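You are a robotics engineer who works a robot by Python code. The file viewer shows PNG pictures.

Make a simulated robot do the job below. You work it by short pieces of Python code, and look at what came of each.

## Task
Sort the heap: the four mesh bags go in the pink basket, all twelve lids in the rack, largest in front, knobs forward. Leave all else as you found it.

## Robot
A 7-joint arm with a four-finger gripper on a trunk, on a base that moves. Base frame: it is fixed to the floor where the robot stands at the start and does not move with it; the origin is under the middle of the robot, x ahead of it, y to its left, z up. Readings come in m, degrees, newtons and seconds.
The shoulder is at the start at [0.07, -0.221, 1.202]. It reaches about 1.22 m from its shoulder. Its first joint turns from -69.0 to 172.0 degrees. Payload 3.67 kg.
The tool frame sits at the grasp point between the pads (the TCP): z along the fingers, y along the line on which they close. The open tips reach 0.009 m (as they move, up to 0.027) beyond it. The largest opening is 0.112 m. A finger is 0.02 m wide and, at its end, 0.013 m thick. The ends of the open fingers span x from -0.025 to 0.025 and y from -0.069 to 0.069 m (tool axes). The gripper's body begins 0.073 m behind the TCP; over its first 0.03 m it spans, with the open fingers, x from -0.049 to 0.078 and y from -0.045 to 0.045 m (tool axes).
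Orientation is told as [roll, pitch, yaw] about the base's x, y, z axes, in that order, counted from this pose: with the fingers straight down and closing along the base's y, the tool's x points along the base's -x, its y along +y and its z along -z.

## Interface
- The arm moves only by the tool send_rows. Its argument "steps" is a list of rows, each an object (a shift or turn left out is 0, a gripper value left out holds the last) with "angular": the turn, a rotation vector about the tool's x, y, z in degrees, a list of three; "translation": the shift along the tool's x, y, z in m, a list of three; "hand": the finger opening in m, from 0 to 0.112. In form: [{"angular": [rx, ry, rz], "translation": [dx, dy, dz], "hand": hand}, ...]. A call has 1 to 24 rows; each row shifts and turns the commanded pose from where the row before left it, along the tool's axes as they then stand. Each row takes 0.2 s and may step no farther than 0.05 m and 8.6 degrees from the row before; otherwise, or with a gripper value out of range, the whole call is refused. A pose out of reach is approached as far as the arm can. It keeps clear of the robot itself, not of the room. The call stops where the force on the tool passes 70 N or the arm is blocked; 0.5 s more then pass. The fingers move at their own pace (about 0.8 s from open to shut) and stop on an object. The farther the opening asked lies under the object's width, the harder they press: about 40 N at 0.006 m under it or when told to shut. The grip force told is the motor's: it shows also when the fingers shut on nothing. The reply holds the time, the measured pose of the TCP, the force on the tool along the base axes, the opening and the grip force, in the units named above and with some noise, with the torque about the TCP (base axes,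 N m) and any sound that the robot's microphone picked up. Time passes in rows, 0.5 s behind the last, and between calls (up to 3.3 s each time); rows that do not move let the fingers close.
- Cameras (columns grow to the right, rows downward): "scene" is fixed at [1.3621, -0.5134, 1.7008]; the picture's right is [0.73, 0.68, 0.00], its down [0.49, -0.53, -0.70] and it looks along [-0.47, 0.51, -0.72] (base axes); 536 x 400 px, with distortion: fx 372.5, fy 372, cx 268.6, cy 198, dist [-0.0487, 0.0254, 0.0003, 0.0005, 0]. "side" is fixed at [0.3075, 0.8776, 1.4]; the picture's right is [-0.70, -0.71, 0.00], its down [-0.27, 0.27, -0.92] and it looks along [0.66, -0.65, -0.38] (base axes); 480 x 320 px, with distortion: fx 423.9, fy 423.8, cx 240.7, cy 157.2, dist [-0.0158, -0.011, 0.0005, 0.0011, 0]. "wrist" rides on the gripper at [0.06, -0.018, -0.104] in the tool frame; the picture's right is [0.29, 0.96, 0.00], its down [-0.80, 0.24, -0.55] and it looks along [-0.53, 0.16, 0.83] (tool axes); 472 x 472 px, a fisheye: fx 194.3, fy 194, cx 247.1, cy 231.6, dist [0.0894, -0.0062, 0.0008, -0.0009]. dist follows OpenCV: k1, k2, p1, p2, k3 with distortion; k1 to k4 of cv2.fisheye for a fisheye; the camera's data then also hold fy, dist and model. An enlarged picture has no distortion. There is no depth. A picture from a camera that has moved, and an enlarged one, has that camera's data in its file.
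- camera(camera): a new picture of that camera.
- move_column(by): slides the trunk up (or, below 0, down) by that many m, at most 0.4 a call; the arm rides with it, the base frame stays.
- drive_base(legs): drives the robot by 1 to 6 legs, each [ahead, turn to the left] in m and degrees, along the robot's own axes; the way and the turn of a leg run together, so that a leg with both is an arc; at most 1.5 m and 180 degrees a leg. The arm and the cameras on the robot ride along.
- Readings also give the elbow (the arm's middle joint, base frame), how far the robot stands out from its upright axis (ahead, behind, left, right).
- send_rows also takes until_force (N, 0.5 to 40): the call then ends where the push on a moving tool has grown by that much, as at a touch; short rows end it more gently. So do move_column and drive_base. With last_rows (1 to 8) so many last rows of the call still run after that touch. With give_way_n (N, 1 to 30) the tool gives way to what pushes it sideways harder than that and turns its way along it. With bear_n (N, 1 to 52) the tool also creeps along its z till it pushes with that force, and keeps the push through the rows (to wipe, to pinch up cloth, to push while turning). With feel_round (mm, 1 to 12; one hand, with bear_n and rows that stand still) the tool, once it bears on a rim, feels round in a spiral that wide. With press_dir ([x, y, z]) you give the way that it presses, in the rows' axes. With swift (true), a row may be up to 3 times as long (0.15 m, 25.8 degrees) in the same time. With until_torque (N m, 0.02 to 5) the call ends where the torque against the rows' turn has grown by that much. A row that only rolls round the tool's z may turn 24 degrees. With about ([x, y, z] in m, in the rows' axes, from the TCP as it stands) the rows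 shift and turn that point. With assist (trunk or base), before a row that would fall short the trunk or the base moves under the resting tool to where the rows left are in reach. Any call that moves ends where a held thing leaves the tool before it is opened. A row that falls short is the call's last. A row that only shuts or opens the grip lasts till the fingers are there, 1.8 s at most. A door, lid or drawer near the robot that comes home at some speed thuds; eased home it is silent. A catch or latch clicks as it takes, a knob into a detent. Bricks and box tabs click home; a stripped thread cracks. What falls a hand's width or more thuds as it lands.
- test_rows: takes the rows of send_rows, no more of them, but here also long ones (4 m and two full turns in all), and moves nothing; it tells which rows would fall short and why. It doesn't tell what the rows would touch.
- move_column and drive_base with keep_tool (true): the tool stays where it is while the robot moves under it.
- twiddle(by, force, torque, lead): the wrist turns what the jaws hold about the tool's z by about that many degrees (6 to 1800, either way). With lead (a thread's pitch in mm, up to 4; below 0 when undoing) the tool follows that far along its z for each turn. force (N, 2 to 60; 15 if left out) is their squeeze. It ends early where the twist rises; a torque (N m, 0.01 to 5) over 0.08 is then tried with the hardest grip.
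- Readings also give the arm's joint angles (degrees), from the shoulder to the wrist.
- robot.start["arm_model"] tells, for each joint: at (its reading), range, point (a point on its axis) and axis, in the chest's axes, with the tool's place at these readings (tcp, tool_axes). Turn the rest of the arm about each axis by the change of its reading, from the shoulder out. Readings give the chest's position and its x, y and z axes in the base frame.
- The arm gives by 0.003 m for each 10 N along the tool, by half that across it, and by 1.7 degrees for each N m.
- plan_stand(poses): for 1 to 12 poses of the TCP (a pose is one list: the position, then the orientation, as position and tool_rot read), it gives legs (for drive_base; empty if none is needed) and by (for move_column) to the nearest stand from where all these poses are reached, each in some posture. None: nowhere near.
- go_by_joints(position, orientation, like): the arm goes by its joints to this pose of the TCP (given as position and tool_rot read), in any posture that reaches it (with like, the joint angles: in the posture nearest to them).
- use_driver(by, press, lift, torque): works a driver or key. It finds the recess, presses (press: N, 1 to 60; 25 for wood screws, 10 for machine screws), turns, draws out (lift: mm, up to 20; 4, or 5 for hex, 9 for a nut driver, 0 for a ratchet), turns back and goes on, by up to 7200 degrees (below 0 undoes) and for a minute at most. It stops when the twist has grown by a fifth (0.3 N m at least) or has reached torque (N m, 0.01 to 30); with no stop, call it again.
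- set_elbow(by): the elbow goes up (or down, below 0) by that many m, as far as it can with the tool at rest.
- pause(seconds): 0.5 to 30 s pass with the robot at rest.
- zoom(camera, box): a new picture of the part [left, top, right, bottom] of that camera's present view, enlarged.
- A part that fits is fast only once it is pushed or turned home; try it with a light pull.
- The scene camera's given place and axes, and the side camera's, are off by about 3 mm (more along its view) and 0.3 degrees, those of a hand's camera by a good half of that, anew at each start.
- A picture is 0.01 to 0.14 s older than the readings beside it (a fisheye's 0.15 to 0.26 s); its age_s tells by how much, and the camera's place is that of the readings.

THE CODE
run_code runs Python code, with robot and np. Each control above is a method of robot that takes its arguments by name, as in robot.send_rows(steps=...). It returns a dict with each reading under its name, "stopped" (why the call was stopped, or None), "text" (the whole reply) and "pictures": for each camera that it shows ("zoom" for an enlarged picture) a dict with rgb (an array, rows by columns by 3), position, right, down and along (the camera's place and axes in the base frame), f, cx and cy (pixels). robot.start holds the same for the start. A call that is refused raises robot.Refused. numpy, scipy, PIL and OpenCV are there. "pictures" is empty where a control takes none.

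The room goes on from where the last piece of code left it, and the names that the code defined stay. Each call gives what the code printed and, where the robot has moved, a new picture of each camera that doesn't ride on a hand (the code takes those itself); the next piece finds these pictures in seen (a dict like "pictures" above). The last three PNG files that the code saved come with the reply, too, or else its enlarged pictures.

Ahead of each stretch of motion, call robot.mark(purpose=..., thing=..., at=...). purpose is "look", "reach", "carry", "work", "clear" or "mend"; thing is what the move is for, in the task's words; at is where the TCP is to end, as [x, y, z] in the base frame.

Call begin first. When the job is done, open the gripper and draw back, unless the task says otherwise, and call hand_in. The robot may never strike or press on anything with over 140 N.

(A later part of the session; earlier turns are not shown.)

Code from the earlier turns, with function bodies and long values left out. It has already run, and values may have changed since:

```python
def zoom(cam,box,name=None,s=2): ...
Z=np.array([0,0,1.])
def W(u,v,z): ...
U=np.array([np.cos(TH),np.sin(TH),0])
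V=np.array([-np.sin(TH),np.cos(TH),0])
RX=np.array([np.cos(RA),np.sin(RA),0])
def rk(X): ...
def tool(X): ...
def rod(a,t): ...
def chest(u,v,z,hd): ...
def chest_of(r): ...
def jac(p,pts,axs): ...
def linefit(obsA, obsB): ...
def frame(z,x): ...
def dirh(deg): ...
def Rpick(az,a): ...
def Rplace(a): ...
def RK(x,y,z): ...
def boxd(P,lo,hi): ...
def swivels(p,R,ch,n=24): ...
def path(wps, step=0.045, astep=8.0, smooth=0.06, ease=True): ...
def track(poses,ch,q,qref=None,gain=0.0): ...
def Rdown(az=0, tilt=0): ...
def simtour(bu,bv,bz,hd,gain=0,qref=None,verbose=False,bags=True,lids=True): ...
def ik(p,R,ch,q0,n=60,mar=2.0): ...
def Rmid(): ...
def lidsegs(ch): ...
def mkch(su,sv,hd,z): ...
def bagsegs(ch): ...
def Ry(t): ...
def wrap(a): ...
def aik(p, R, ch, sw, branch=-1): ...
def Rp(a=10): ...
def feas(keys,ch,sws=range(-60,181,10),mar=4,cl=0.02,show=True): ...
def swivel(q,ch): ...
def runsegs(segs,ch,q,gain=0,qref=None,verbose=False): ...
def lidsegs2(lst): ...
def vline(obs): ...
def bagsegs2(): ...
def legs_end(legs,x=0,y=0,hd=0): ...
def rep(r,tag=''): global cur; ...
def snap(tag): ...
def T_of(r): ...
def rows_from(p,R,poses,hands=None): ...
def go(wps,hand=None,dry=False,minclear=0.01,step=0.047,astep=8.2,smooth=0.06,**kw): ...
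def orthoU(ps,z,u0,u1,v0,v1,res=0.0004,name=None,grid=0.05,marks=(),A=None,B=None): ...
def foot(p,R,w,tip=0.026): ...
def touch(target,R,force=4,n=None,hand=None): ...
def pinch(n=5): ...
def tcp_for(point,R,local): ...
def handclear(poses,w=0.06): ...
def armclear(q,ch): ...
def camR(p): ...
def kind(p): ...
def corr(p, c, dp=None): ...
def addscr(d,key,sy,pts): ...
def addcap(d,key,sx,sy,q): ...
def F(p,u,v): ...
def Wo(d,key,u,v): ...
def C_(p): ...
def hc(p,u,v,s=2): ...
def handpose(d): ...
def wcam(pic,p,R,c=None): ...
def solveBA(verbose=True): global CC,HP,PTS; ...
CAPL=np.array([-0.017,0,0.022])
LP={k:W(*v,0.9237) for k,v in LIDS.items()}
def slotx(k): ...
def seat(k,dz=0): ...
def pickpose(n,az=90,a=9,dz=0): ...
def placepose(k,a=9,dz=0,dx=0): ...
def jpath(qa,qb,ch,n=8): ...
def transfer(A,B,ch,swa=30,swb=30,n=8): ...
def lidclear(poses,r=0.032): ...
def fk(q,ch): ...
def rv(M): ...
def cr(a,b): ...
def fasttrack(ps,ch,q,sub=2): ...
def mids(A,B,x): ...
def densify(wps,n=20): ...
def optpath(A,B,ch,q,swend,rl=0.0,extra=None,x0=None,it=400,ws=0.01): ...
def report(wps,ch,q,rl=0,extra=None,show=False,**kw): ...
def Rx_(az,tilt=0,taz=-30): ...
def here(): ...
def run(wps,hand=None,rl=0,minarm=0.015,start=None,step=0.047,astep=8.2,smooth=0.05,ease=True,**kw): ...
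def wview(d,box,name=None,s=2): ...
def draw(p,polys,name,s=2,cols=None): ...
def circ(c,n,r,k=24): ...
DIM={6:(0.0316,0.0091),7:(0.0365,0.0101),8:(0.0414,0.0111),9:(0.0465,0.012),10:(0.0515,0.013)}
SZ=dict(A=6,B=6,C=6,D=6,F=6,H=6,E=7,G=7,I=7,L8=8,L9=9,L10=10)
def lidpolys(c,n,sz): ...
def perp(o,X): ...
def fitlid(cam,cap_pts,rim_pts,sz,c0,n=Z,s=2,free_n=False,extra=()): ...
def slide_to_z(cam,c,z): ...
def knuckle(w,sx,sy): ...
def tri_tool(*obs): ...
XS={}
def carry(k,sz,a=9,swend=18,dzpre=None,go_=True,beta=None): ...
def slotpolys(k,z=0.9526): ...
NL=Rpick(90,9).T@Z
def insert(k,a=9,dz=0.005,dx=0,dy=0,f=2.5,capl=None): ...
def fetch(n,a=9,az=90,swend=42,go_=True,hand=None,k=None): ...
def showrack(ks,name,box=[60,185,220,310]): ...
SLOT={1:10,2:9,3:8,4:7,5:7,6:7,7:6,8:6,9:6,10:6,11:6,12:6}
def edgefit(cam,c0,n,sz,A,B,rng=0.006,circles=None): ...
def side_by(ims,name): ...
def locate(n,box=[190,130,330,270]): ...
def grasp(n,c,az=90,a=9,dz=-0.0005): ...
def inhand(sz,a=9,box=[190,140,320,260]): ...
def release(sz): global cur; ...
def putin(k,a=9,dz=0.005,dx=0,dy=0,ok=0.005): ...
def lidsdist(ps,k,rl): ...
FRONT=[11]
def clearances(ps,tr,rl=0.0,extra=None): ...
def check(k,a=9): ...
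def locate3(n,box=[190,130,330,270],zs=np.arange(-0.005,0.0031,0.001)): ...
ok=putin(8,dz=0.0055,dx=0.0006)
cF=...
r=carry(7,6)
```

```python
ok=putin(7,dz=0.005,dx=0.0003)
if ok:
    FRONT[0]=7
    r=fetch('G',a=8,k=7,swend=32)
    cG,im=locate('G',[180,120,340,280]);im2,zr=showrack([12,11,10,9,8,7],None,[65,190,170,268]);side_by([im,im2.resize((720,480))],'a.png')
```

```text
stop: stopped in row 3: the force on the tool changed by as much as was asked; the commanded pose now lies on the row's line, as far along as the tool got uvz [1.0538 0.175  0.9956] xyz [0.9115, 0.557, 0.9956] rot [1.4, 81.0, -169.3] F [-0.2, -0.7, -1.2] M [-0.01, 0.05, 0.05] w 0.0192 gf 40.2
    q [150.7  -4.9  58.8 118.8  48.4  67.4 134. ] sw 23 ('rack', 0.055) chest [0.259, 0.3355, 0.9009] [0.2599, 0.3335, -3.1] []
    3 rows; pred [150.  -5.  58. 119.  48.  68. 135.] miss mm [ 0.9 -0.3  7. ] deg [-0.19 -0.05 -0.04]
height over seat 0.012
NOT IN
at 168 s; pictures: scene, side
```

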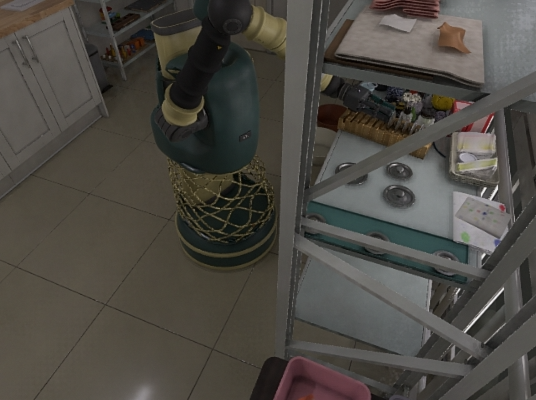

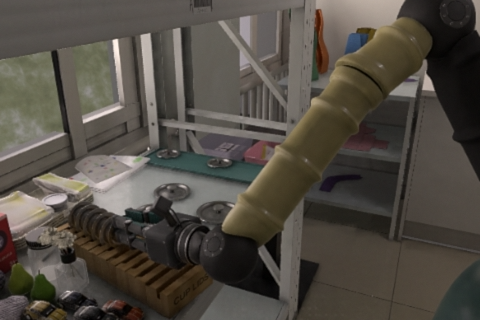

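```python
ck=check(7);d,zs_,zc_,wv=ck;p,R=handpose(d);draw(zc_,lidpolys(p+R@CAPL,R@NL,6)+slotpolys(7),'a.png')
```

```text
cap rk [1.0088 0.4005 0.9755] seat [1.0076 0.401  0.9635]
at 168 s; pictures: b.png, a.png
```

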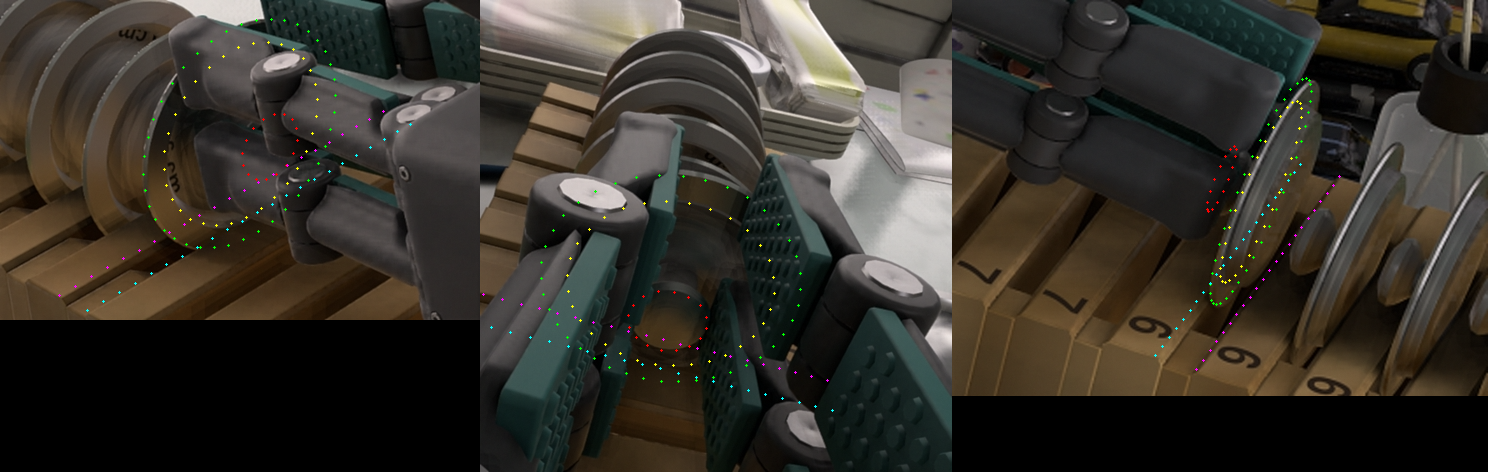

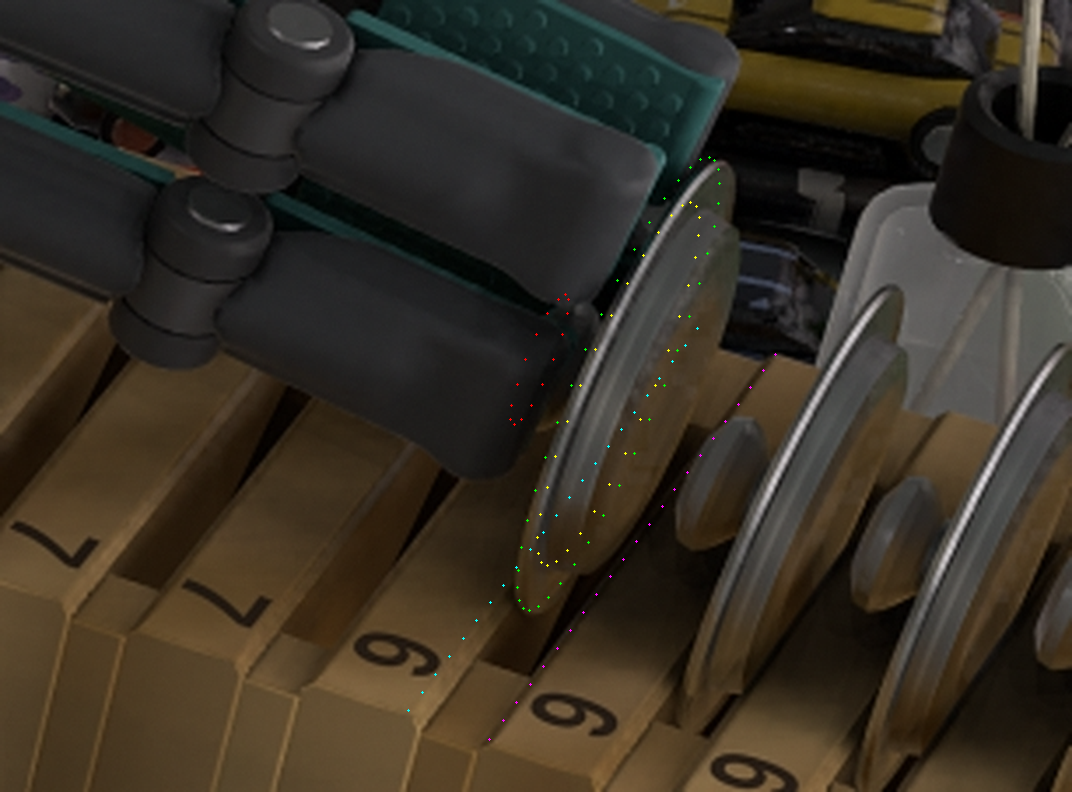

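```python
def nudge(v,f=3,n=2):
    p,R=here();ps=[(p+v*np.array([1,1,(i+1)/n*1.0 if i else 0.3]),R) for i in range(n)]
    r=robot.send_rows(steps=rows_from(p,R,ps),until_force=f);rep(r,'nudge');p2,R2=here();print('   cap rk',rk(p2+R2@CAPL));return r
robot.mark(purpose='carry',thing='lid, 6 cm',at=placepose(7,dz=0.005)[0].tolist())
r=nudge(-RX*0.0015-Z*0.0068)
p,R=here();ok=(p+R@CAPL)[2]-seat(7)[2]<0.009
if ok:
    release(6);FRONT[0]=7
    r=fetch('G',a=8,k=7,swend=32)
    cG,im=locate('G',[180,120,340,280]);im2,zr=showrack([12,11,10,9,8,7],None,[65,190,170,268]);side_by([im,im2.resize((720,480))],'a.png')
```

```text
nudge stop: None uvz [1.0526 0.176  0.9889] xyz [0.91, 0.5575, 0.9889] rot [1.5, 81.1, -169.1] F [2.0, 0.0, 0.9] M [0.01, -0.06, 0.03] w 0.0192 gf 40.1
    q [150.3  -5.2  58.6 119.1  47.8  68.  134.7] sw 23 ('rack', 0.051) chest [0.2588, 0.3353, 0.9009] [0.2599, 0.3335, -3.1] []
   cap rk [1.0078 0.4014 0.9682]
released w 0.0387 F [-0.9, 0.3, -0.2]
20 rows end [137.   8.  28.  65. -33. -78.  88.] sw [23, 33, 49, 45, 42, 34, 26] 26 marg [ 16.  19.  87.  16. 114.  36.  39.] dq 12.0 arm 0.04 hand [0.021 0.033 0.029 0.041 0.032 0.015] 0.029
 stop: None uvz [ 1.1285 -0.3055  0.9683] xyz [1.1608, 0.1395, 0.9683] rot [-0.2, -7.8, -68.0] F [-0.2, -0.1, 0.4] M [0.01, 0.0, 0.03] w 0.0399 gf 0.0
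    q [136.6   8.3  27.9  65.1 -33.  -78.   88.1] sw 26 ('side', 0.05) chest [0.2587, 0.3354, 0.9002] [0.2599, 0.3335, -3.1] []
    20 rows; pred [137.   8.  28.  65. -33. -78.  88.] miss mm [ 0.8  2.6 -2.5] deg [ 0.13  0.2  -0.03]
locate G (np.float64(0.7), np.float64(3.9)) 1.67
at 174 s; pictures: scene, side, a.png
```

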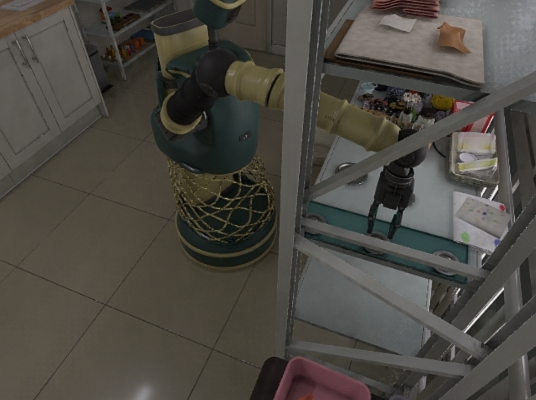

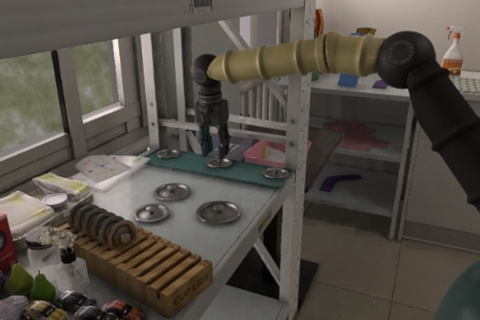

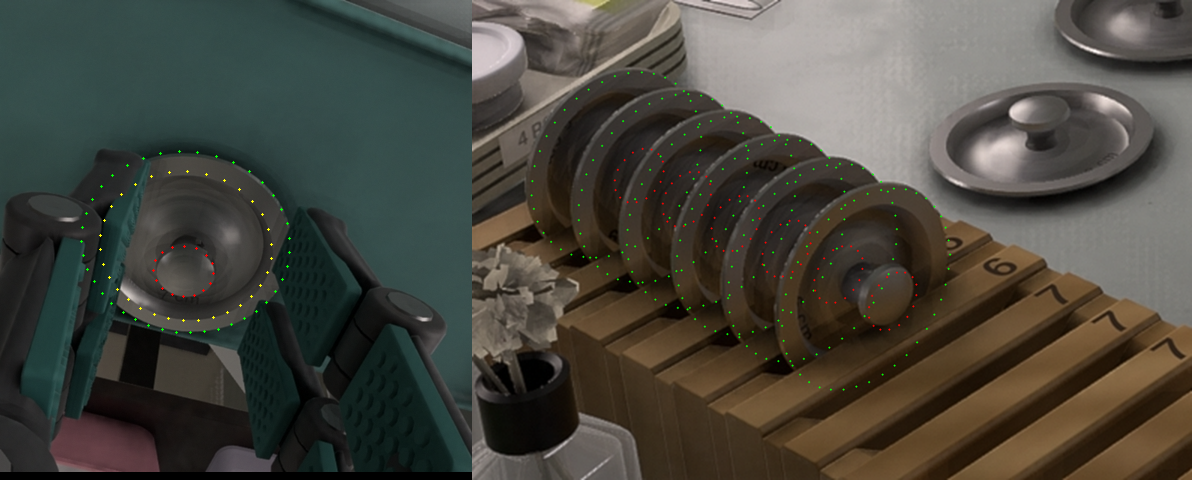

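```python
r=grasp('G',cG-V*0.0018-Z*0.0005+U*0.0005,a=8)
inhand(7,8).save('a.png')
assert 0.018<r['gripper_width']<0.023
r=carry(6,7,a=8,swend=20);ck=check(6,8)
```

```text
grasp stop: None uvz [ 1.1257 -0.3073  0.9428] xyz [1.1588, 0.1368, 0.9428] rot [-0.1, -7.8, -68.0] F [-0.4, 0.6, -0.3] M [0.02, -0.03, -0.02] w 0.021 gf 26.7
    q [136.1   8.5  27.1  67.4 -33.1 -75.1  88.8] sw 25 ('side', 0.049) chest [0.2588, 0.3353, 0.9002] [0.2599, 0.3335, -3.1] []
   miss [-1.1 -1.7 -0.2]
19 rows end [157.  -6.  58. 121.  51.  64. 137.] sw [26, 34, 40, 44, 47, 27, 17] 17 marg [ 12.  17.  89.  15. 113.  37.  35.] dq 13.0 arm 0.047 hand [0.007 0.028 0.03  0.026 0.02  0.009] 0.026
 stop: None uvz [1.0262 0.1803 1.0151] xyz [0.8839, 0.5516, 1.0151] rot [1.1, 82.2, -169.3] F [0.0, 0.1, -0.3] M [0.01, -0.01, 0.0] w 0.021 gf 40.1
    q [151.   -2.3  62.4 121.2  49.1  70.7 131.9] sw 25 ('rack', 0.086) chest [0.2587, 0.3353, 0.9006] [0.2599, 0.3335, -3.0] []
    19 rows; pred [157.  -6.  58. 121.  51.  64. 137.] miss mm [-1.5 -1.  -2.9] deg [-0.07 -0.17  0.3 ]
cap rk [0.981  0.4004 0.9951] seat [0.9826 0.401  0.9635]
at 180 s; pictures: scene, side, a.png, b.png
```

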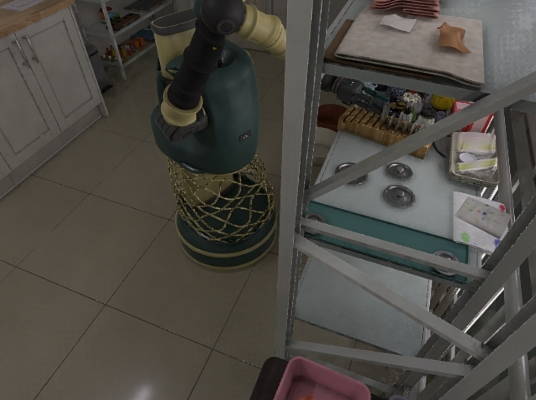

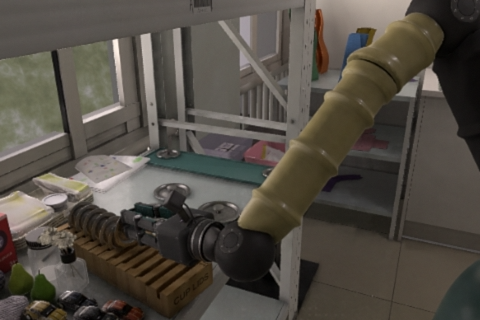

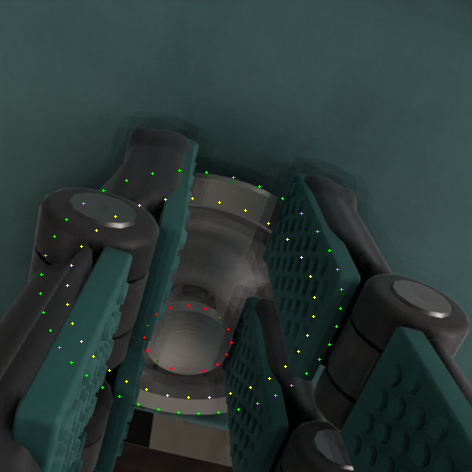

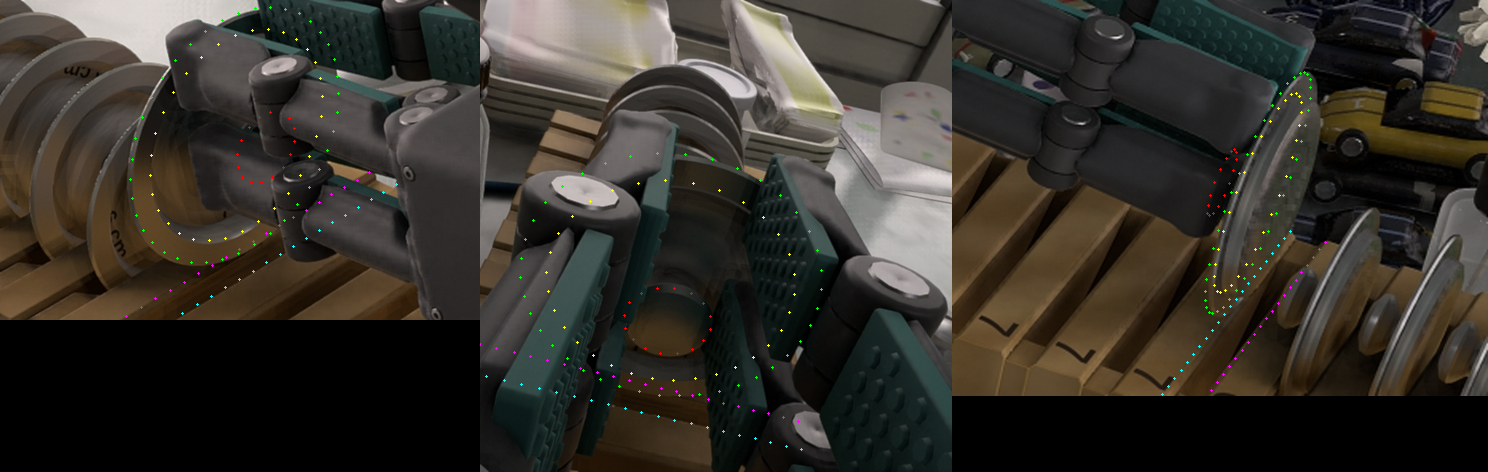

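```python
LP['E']=W(0.9505,-0.3225,0.924)
ok=putin(6,a=8,dz=0.006,dx=0.0)
if ok:
    FRONT[0]=6
    r=fetch('E',a=8,k=6,swend=28)
    cE,im=locate('E',[180,120,340,280]);im2,zr=showrack([8,7,6],None,[65,190,175,272]);side_by([im,im2.resize((720,480))],'a.png')
```

```text
stop: stopped in row 4: the force on the tool changed by as much as was asked; the commanded pose now lies on the row's line, as far along as the tool got uvz [1.0289 0.1804 1.001 ] xyz [0.8864, 0.5527, 1.001] rot [1.3, 82.1, -169.6] F [-0.5, -0.3, 0.7] M [-0.01, 0.0, 0.02] w 0.021 gf 39.8
    q [149.9  -3.3  61.9 121.3  48.4  71.9 133.1] sw 26 ('rack', 0.075) chest [0.2587, 0.3355, 0.9006] [0.2599, 0.3335, -3.1] []
    4 rows; pred [149.  -4.  61. 122.  47.  72. 134.] miss mm [ 1.1  0.3 11.3] deg [-0.21 -0.11 -0.21]
height over seat 0.0173
NOT IN
at 181 s; pictures: scene, side
```

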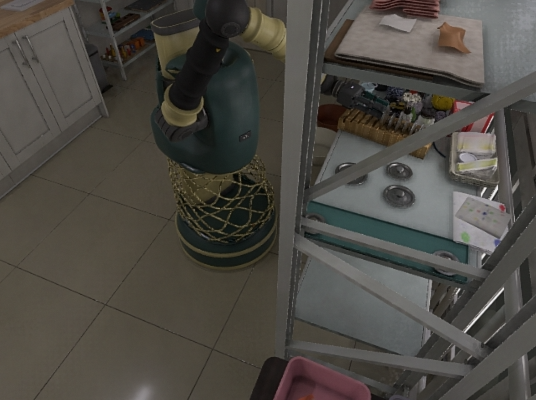

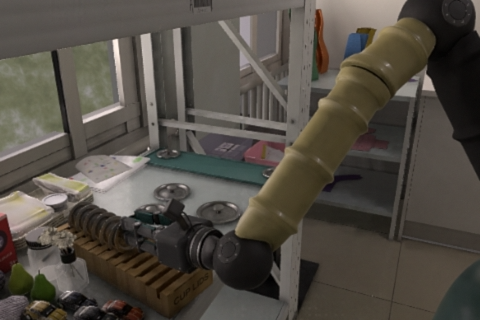

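```python
robot.mark(purpose='carry',thing='lid, 7 cm',at=placepose(6,8,dz=0.005)[0].tolist())
r=nudge(-RX*0.0014-Z*0.0115,n=3)
p,R=here();ok=(p+R@CAPL)[2]-seat(6)[2]<0.010
if ok:
    release(7);FRONT[0]=6
    r=fetch('E',a=8,k=6,swend=28)
    cE,im=locate('E',[180,120,340,280]);im2,zr=showrack([8,7,6],None,[65,190,175,272]);side_by([im,im2.resize((720,480))],'a.png')
```

```text
nudge stop: None uvz [1.0283 0.1814 0.9889] xyz [0.8855, 0.5534, 0.9889] rot [1.3, 82.0, -169.5] F [0.5, -0.8, -0.6] M [-0.01, -0.01, -0.01] w 0.021 gf 39.9
    q [149.1  -3.9  61.5 121.8  47.6  72.8 134.2] sw 26 ('rack', 0.069) chest [0.2588, 0.3355, 0.9006] [0.2599, 0.3335, -3.1] []
   cap rk [0.9827 0.4009 0.9691]
released w 0.0403 F [-0.6, 0.0, 1.3]
20 rows end [156.  15.  19.  96. -31. -66.  89.] sw [25, 35, 50, 43, 38, 31, 23] 22 marg [ 12.  21.  84.  13. 114.  43.  39.] dq 12.0 arm 0.036 hand [0.02  0.033 0.03  0.041 0.025 0.015] 0.03
 stop: None uvz [ 0.9499 -0.3031  0.971 ] xyz [0.9943, 0.0748, 0.971] rot [0.4, -8.0, -68.0] F [-0.4, -0.2, -0.5] M [-0.01, 0.0, 0.05] w 0.0403 gf 0.1
    q [156.3  14.5  18.2  95.9 -30.7 -65.8  89.3] sw 22 ('post', 0.037) chest [0.2587, 0.3353, 0.901] [0.2599, 0.3335, -3.1] []
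    20 rows; pred [156.  15.  19.  96. -31. -66.  89.] miss mm [ 1.1 -0.9 -0.6] deg [ 0.12 -0.33  0.05]
locate E (np.float64(2.4), np.float64(0.9)) 1.74
at 187 s; pictures: scene, side, a.png
```

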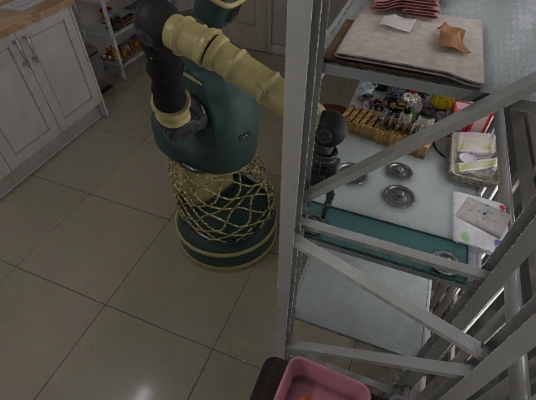

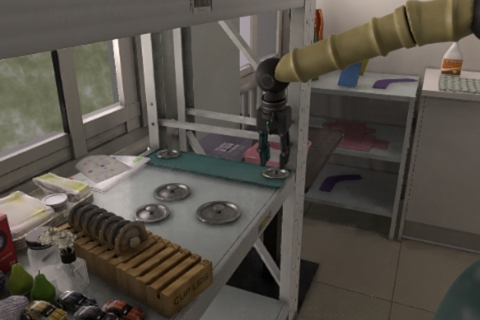

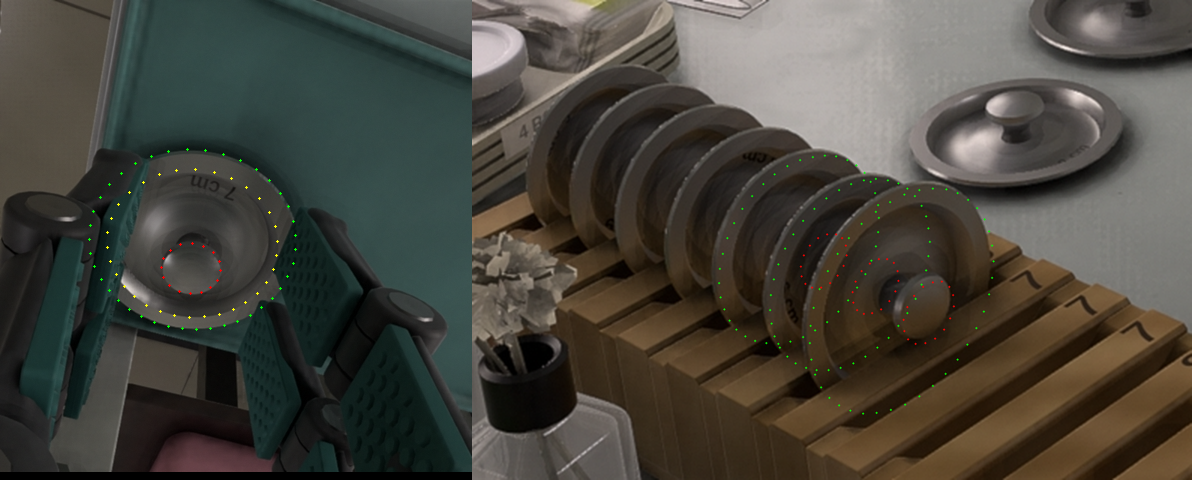

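```python
r=grasp('E',cE-V*0.0012-Z*0.0005+U*0.0003,a=8)
inhand(7,8).save('a.png')
assert 0.018<r['gripper_width']<0.023
r=carry(5,7,a=8,swend=20);ck=check(5,8)
```

```text
grasp stop: None uvz [ 0.9523 -0.3015  0.9415] xyz [0.9959, 0.0772, 0.9415] rot [-0.3, -8.1, -67.8] F [0.9, 0.4, 0.2] M [0.01, 0.03, -0.01] w 0.0212 gf 24.5
    q [154.8  14.2  17.9  97.3 -31.6 -63.5  90.4] sw 22 ('post', 0.039) chest [0.2588, 0.3353, 0.9006] [0.2599, 0.3335, -3.1] []
   miss [-0.6  1.2 -0.6]
19 rows end [158.  -5.  60. 124.  52.  67. 137.] sw [22, 30, 36, 41, 46, 28, 18] 18 marg [ 11.  18.  87.  12. 112.  48.  35.] dq 13.0 arm 0.037 hand [0.007 0.028 0.03  0.027 0.02  0.009] 0.027
 stop: None uvz [1.0039 0.1858 1.0184] xyz [0.8612, 0.5483, 1.0184] rot [0.1, 82.1, -170.6] F [-0.4, 0.7, -0.2] M [0.01, 0.03, -0.01] w 0.0212 gf 39.4
    q [152.2  -1.9  64.  123.3  50.9  72.4 132.4] sw 25 ('rack', 0.106) chest [0.2588, 0.3354, 0.9009] [0.2599, 0.3335, -3.0] []
    19 rows; pred [158.  -5.  60. 124.  52.  67. 137.] miss mm [0.9 0.3 0.8] deg [ 0.05 -0.08 -0.03]
cap rk [0.9585 0.4012 0.9989] seat [0.9576 0.401  0.9635]
at 193 s; pictures: scene, side, a.png, b.png
```

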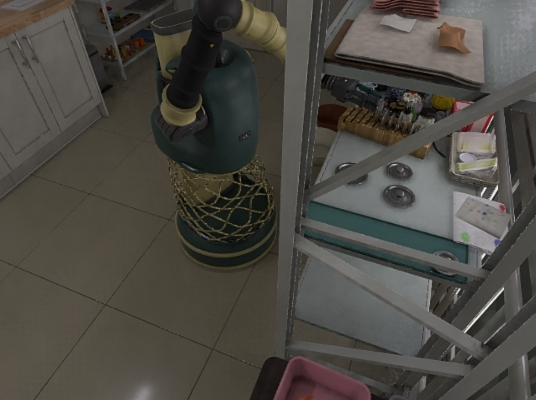

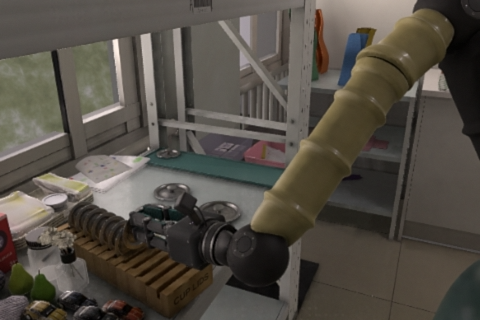

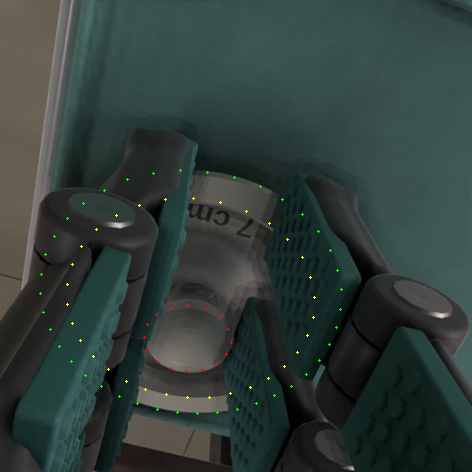

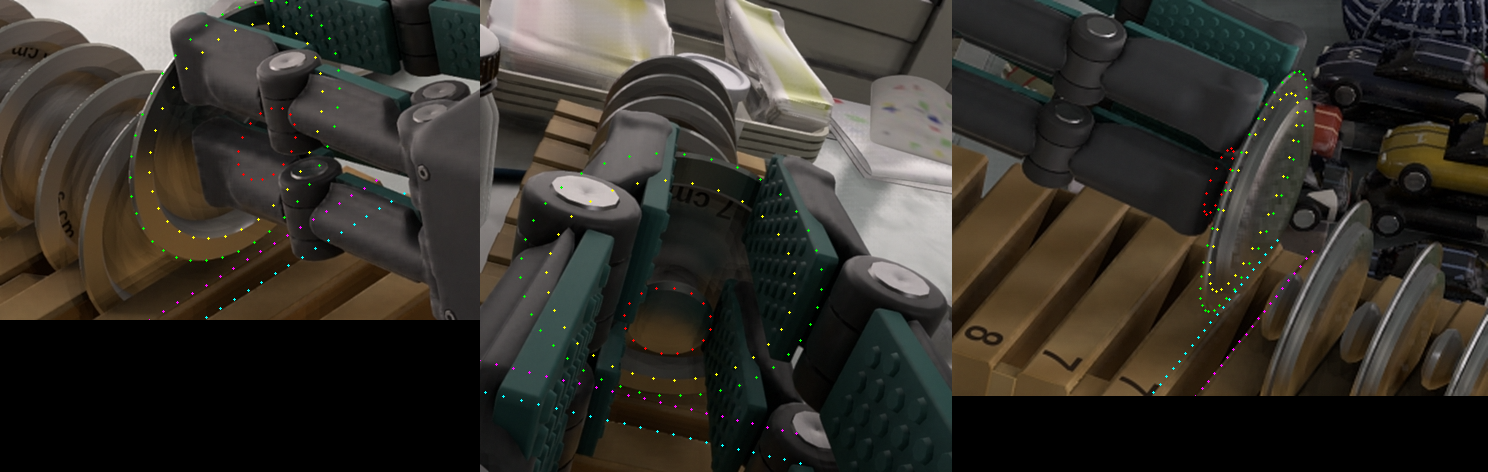

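```python
def putin(k,a=9,dz=0.005,dx=0,dy=0,ok=0.0045):
    robot.mark(purpose='carry',thing='lid, %d cm'%SLOT[k],at=placepose(k,a,dz=dz)[0].tolist())
    r=insert(k,a,dz,dx,dy);p,R=here();c=rk(p+R@CAPL)-rk(seat(k));print('cap - seat mm',(c*1000).round(1))
    if c[2]>dz+ok: print('NOT IN');return False
    release(SLOT[k]);return True
ok=putin(5,a=8,dz=0.0055,dx=-0.0003)
HD=chest_of(cur)[1][:,0];LPI=LP['I'].copy()
if ok:
    FRONT[0]=5;LP['I']=LPI-HD*0.07;SZ['I']=7
    w=fetch('I',a=8,k=5,swend=34,go_=False)
    robot.mark(purpose='reach',thing='lid, 7 cm',at=(pickpose('I',a=8)[0]+HD*0.07).tolist())
    r=run(w,smooth=0.03,hand=0.04);LP['I']=LPI
    im2,zr=showrack([7,6,5],None,[65,190,180,276]);im2.resize((720,480)).save('a.png')
```

```text
stop: None uvz [1.0033 0.1867 0.9906] xyz [0.8603, 0.5489, 0.9906] rot [0.0, 82.1, -170.6] F [-0.3, 0.8, -1.4] M [-0.01, -0.01, 0.0] w 0.0212 gf 39.0
    q [150.3  -3.5  63.1 124.3  48.7  74.4 135.1] sw 25 ('rack', 0.091) chest [0.2587, 0.3354, 0.9009] [0.2599, 0.3335, -3.1] []
    4 rows; pred [150.  -3.  63. 125.  49.  74. 135.] miss mm [ 0.5 -0.4  1.8] deg [-0.   -0.11  0.02]
cap - seat mm [ 0.1 -0.5  7.4]
released w 0.0403 F [-0.8, -0.3, -0.2]
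20 rows end [121.  -2.  32.  34. -34. -91.  83.] sw [25, 37, 56, 51, 45, 37, 28] 28 marg [ 17.  21.  82.  11. 113.  23.  38.] dq 14.0 arm 0.047 hand [0.021 0.03  0.024 0.039 0.032 0.015] 0.024
 stop: None uvz [ 1.2391 -0.2805  0.9728] xyz [1.2539, 0.2041, 0.9728] rot [-0.3, -7.9, -68.1] F [-0.7, 0.6, -0.5] M [-0.03, 0.02, -0.01] w 0.0403 gf 0.0
    q [121.8  -2.   30.5  34.  -32.5 -90.6  83.2] sw 26 ('side', 0.076) chest [0.2588, 0.3355, 0.9004] [0.2599, 0.3335, -3.1] []
    20 rows; pred [121.  -2.  32.  34. -34. -91.  83.] miss mm [-0.4 -0.2  0.7] deg [-0.03  0.27 -0.15]
at 200 s; pictures: scene, side, a.png
```

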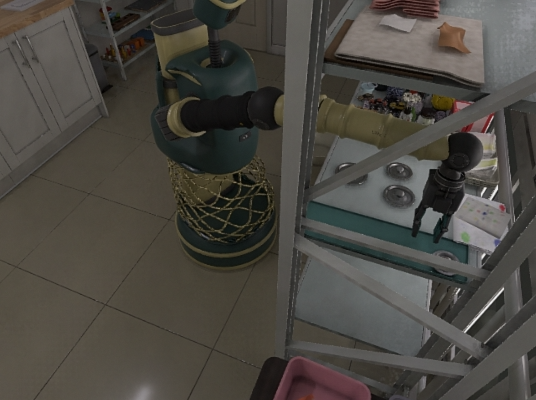

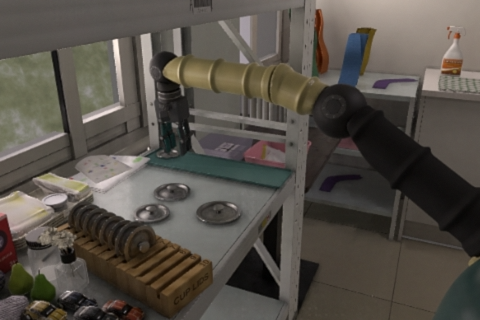

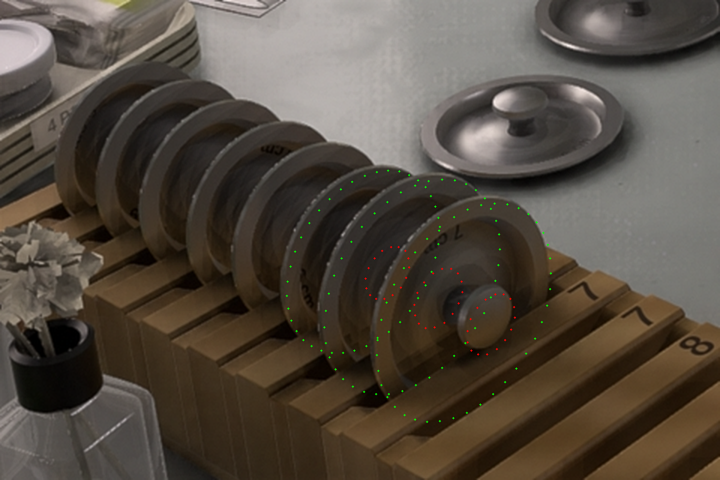

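```python
r=robot.drive_base(legs=[[0.07,0]]);rep(r)
cI,im=locate('I',[180,120,340,280]);im.save('a.png')
```

```text
stop: None uvz [ 1.3034 -0.3115  0.9723] xyz [1.3252, 0.1995, 0.9723] rot [-0.1, -8.2, -68.2] F [-0.2, -0.4, 0.7] M [-0.02, -0.01, -0.01] w 0.0403 gf 0.0
    q [121.9  -2.1  30.4  34.  -32.5 -90.4  83.2] sw 26 ('side', 0.045) chest [0.3304, 0.3306, 0.9012] [0.329, 0.3329, -3.1] []
locate I (np.float64(0.7), np.float64(3.4)) 1.7
at 201 s; pictures: scene, side, a.png
```

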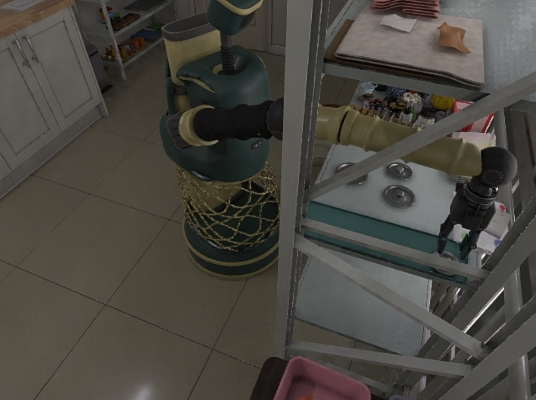

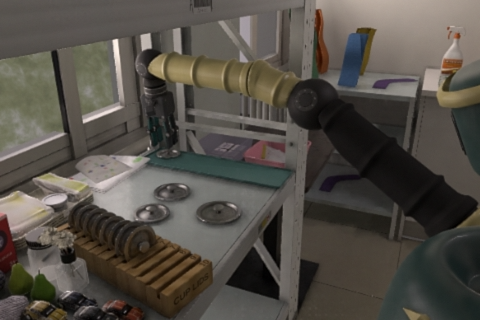

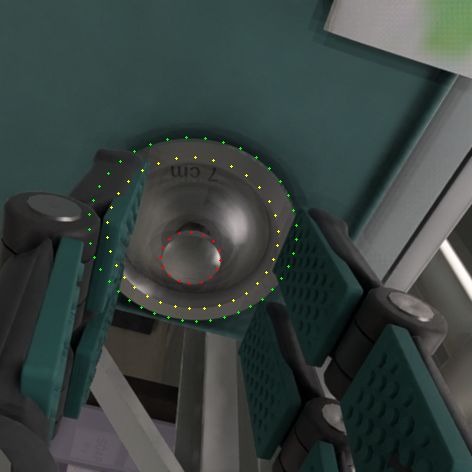

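```python
ch=chest_of(cur)
k4={'L9':pickpose('L9',a=4),'L8':pickpose('L8',a=4),'L10':pickpose('L10',a=4),'s4':placepose(4,8,0.005),'s3':placepose(3,4,0.005),'s1':placepose(1,4,0.005),'s1u':placepose(1,4,0.07)}
for back in (0.07,0.12): print(back);feas(k4,(ch[0]-HD*back,ch[1]),cl=0.02,mar=8)
r=grasp('I',cI-V*0.0017-Z*0.0005+U*0.0003,a=8)
inhand(7,8).save('a.png')
assert 0.018<r['gripper_width']<0.023
robot.mark(purpose='carry',thing='lid, 7 cm',at=placepose(4,8)[0].tolist())
p,R=here();r=run([(p+Z*0.042+V*0.008-U*0.005,R)],step=0.022,ease=False,start=(p,R))
r=robot.drive_base(legs=[[-0.12,0]]);rep(r)
```

```text
0.07
    L9 222222..........666666666
    L8 2222222.........666666666
   L10 222222..........666666666
    s4 11111111......65555562222
    s3 11111111.....665555662222
    s1 11111111....6666556662222
   s1u 11111111....6666656662222
0.12
    L9 222222..........666666663
    L8 2222222.........666666663
   L10 222222..........666666666
    s4 1111111........5555552222
    s3 1111111.......55555552222
    s1 11111111.....665555662222
   s1u 11111111......66555662222
grasp stop: None uvz [ 1.3039 -0.3067  0.9425] xyz [1.3238, 0.2041, 0.9425] rot [-0.2, -8.1, -67.6] F [-0.5, -0.2, -0.7] M [0.01, -0.01, 0.0] w 0.0207 gf 25.5
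    q [122.   -1.5  29.8  38.3 -32.4 -86.8  84.2] sw 25 ('side', 0.048) chest [0.3302, 0.3306, 0.9012] [0.3288, 0.3329, -3.0] []
   miss [ 0.1  0.4 -0.1]
 stop: None uvz [ 1.2977 -0.299   0.9844] xyz [1.3152, 0.2089, 0.9844] rot [-0.2, -8.3, -67.6] F [0.6, 0.2, 0.3] M [0.0, -0.04, 0.01] w 0.0207 gf 39.1
    q [123.7  -2.3  29.7  36.1 -31.3 -90.2  83.5] sw 24 ('side', 0.057) chest [0.3302, 0.3306, 0.9011] [0.3288, 0.3329, -3.1] []
    2 rows; pred [123.  -2.  30.  35. -32. -91.  83.] miss mm [-1.3  0.1 -0.5] deg [-0.12 -0.03 -0.03]
 stop: None uvz [ 1.1896 -0.2491  0.9848] xyz [1.1963, 0.2147, 0.9848] rot [-0.2, -8.3, -67.6] F [-0.8, 0.2, -0.7] M [0.0, 0.0, -0.03] w 0.0207 gf 39.6
    q [123.6  -2.4  29.7  35.8 -31.3 -90.3  83.4] sw 24 ('upper', 0.087) chest [0.2101, 0.337, 0.9013] [0.2089, 0.3365, -3.0] []
at 205 s; pictures: scene, side, a.png
```

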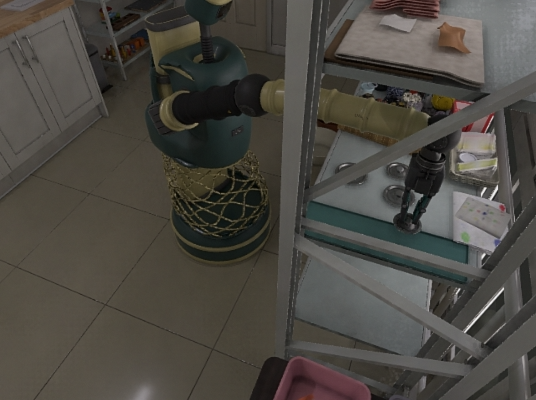

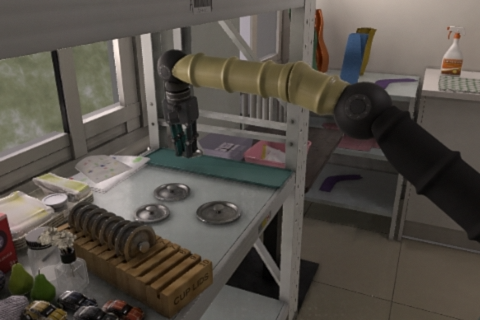

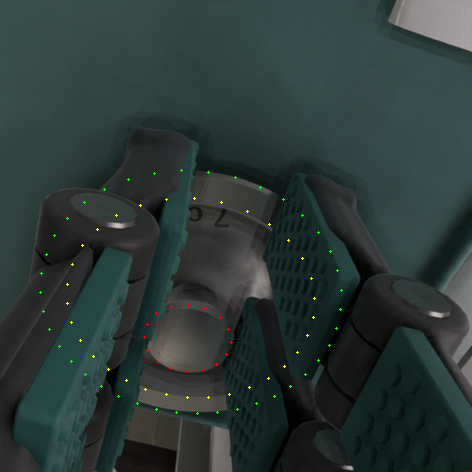

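```python
def carry(k,sz,a=9,swend=18,lift=0.045,go_=True,beta=None):
    p,R=here();ch=chest_of(cur);q=np.array(cur['joint angles']);rl=DIM[sz][0];beta=a if beta is None else beta
    dzpre=rl-0.011+0.009-0.0009*(sz-6)
    A=(p+Z*lift,R);pre=placepose(k,beta,dz=dzpre);B=placepose(k,beta,dz=dzpre+0.022,dx=-0.006)
    qa=fasttrack([A],ch,q)[-1][0]
    x,f=optpath(A,B,ch,qa,swend,rl,None,x0=XS.get('c'));XS['c']=x
    wps=([A] if lift else [])+mids(A,B,x)+[B,pre];report([(p,R)]+wps,ch,q,rl,None)
    robot.mark(purpose='carry',thing='lid, %d cm'%sz,at=placepose(k,beta)[0].tolist())
    if go_: return run(wps,rl=rl,start=(p,R))
    return wps
r=carry(4,7,a=8,swend=22,lift=0);ck=check(4,8)
```

```text
19 rows end [157.  -4.  58. 122.  50.  65. 137.] sw [26, 34, 40, 45, 47, 28, 18] 18 marg [ 12.  19.  89.  14. 114.  28.  35.] dq 12.0 arm 0.057 hand [0.026 0.029 0.033 0.025 0.02  0.008] 0.025
 stop: None uvz [0.9768 0.1906 1.0159] xyz [0.8343, 0.5427, 1.0159] rot [-1.3, 82.0, -171.9] F [-0.5, 0.4, -0.1] M [-0.03, -0.02, -0.01] w 0.0207 gf 39.9
    q [151.1  -1.2  62.1 122.2  49.   70.7 132.1] sw 26 ('clutter', 0.126) chest [0.2102, 0.3371, 0.9015] [0.2091, 0.3365, -3.1] []
    19 rows; pred [157.  -4.  58. 122.  50.  65. 137.] miss mm [-1.8 -1.6 -1. ] deg [0.16 0.1  0.  ]
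cap rk [0.9305 0.3998 0.9961] seat [0.9326 0.401  0.9635]
at 210 s; pictures: scene, side, b.png
```

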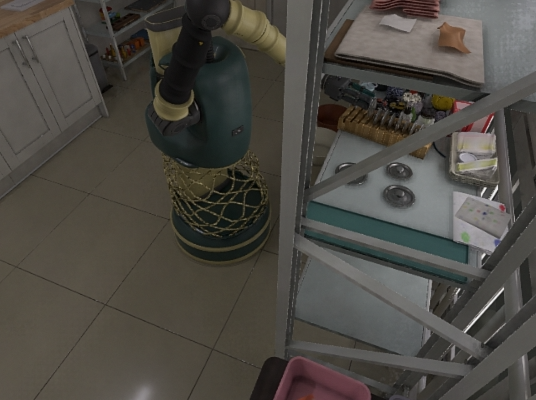

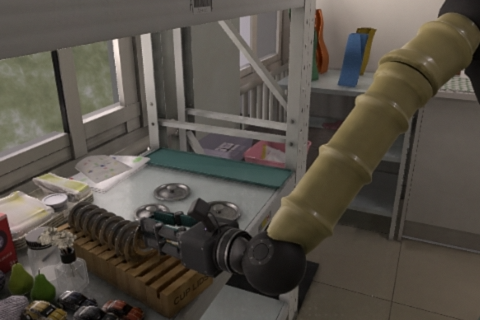

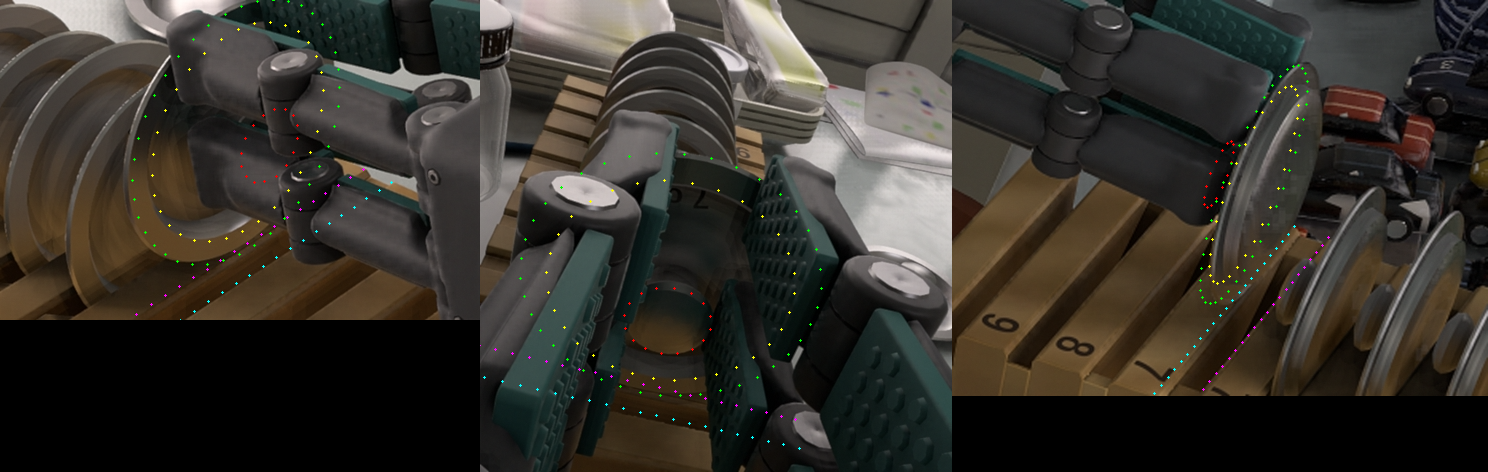

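```python
ok=putin(4,a=8,dz=0.0055,dx=-0.0012)
if ok:
    FRONT[0]=4;XS['r']=XS['r']*0.7
    r=fetch('L8',a=5,az=55,k=4,swend=30)
    c8,im=locate('L8',[170,110,350,290]);z_=C_(zoom('side',[125,170,190,232]));im2=draw(z_,lidpolys(LP['L8'],Z,8),None,1)
    im3,zr=showrack([6,5,4],None,[65,190,190,283]);side_by([im,im2,im3.resize((600,400))],'a.png')
```

```text
stop: stopped in row 4: the force on the tool changed by as much as was asked; the commanded pose now lies on the row's line, as far along as the tool got uvz [0.98   0.1916 0.9999] xyz [0.8369, 0.5448, 0.9999] rot [1.7, 82.1, -168.9] F [-0.3, 0.2, -0.1] M [-0.02, -0.01, 0.01] w 0.0207 gf 39.9
    q [150.   -2.1  61.5 122.6  47.6  71.9 133.3] sw 26 ('rack', 0.118) chest [0.2105, 0.3372, 0.9014] [0.2092, 0.3365, -3.0] []
    4 rows; pred [149.  -3.  61. 123.  47.  72. 135.] miss mm [ 2.   0.8 11.5] deg [-0.2  -0.14  0.04]
cap - seat mm [ 1.   0.4 17. ]
NOT IN
at 211 s; pictures: scene, side
```

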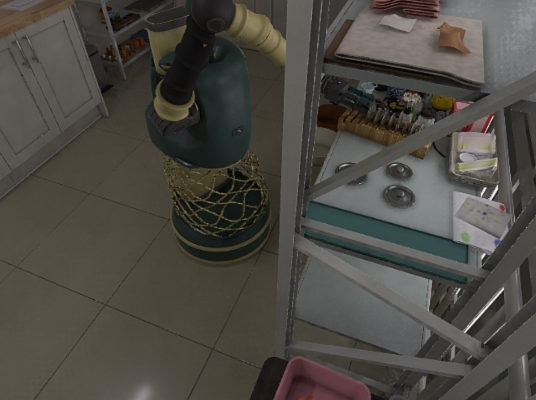

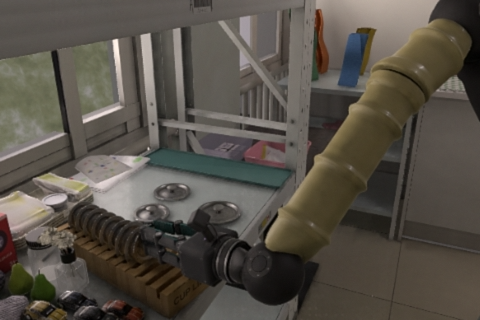

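```python
robot.mark(purpose='carry',thing='lid, 7 cm',at=placepose(4,8,dz=0.005)[0].tolist())
r=nudge(-RX*0.0014-Z*0.0113,n=3)
p,R=here();ok=(p+R@CAPL)[2]-seat(4)[2]<0.010
if ok:
    release(7);FRONT[0]=4;XS['r']=XS['r']*0.7
    r=fetch('L8',a=5,az=55,k=4,swend=30)
    c8,im=locate('L8',[170,110,350,290]);z_=C_(zoom('side',[125,170,190,232]));im2=draw(z_,lidpolys(LP['L8'],Z,8),None,1)
    im3,zr=showrack([6,5,4],None,[65,190,190,283]);side_by([im,im2,im3.resize((600,400))],'a.png')
```

```text
nudge stop: stopped in row 2: the force on the tool changed by as much as was asked; the commanded pose now lies on the row's line, as far along as the tool got uvz [0.9797 0.1916 0.9996] xyz [0.8366, 0.5447, 0.9996] rot [1.7, 82.1, -168.9] F [-0.3, -0.1, 0.2] M [-0.01, 0.0, 0.0] w 0.0207 gf 39.7
    q [149.9  -2.1  61.6 122.7  47.6  72.  133.3] sw 26 ('rack', 0.119) chest [0.2104, 0.3372, 0.9014] [0.2092, 0.3365, -3.1] []
   cap rk [0.9332 0.4013 0.9802]
at 212 s; pictures: scene, side
```

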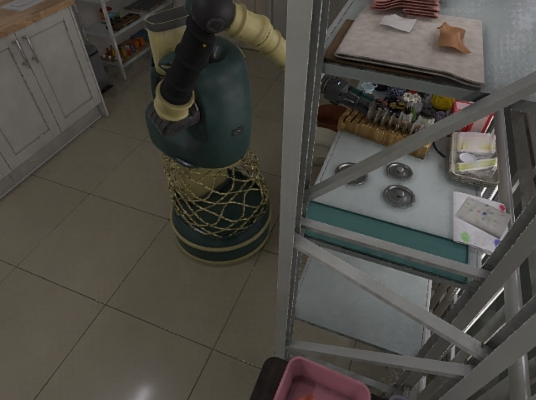

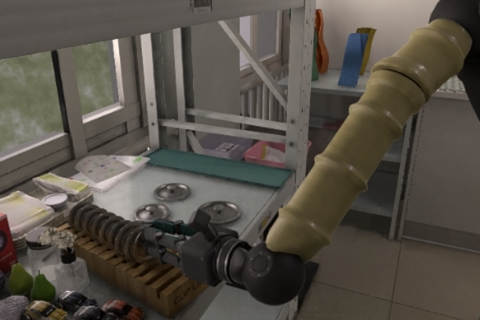

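```python
ck=check(4,8);d,zs_,zc_,wv=ck;p,R=handpose(d);draw(zc_,lidpolys(p+R@CAPL,R@(Rpick(90,8).T@Z),7)+slotpolys(4,0.9517),'a.png')
```

```text
cap rk [0.9332 0.4013 0.9802] seat [0.9326 0.401  0.9635]
at 212 s; pictures: b.png, a.png
```

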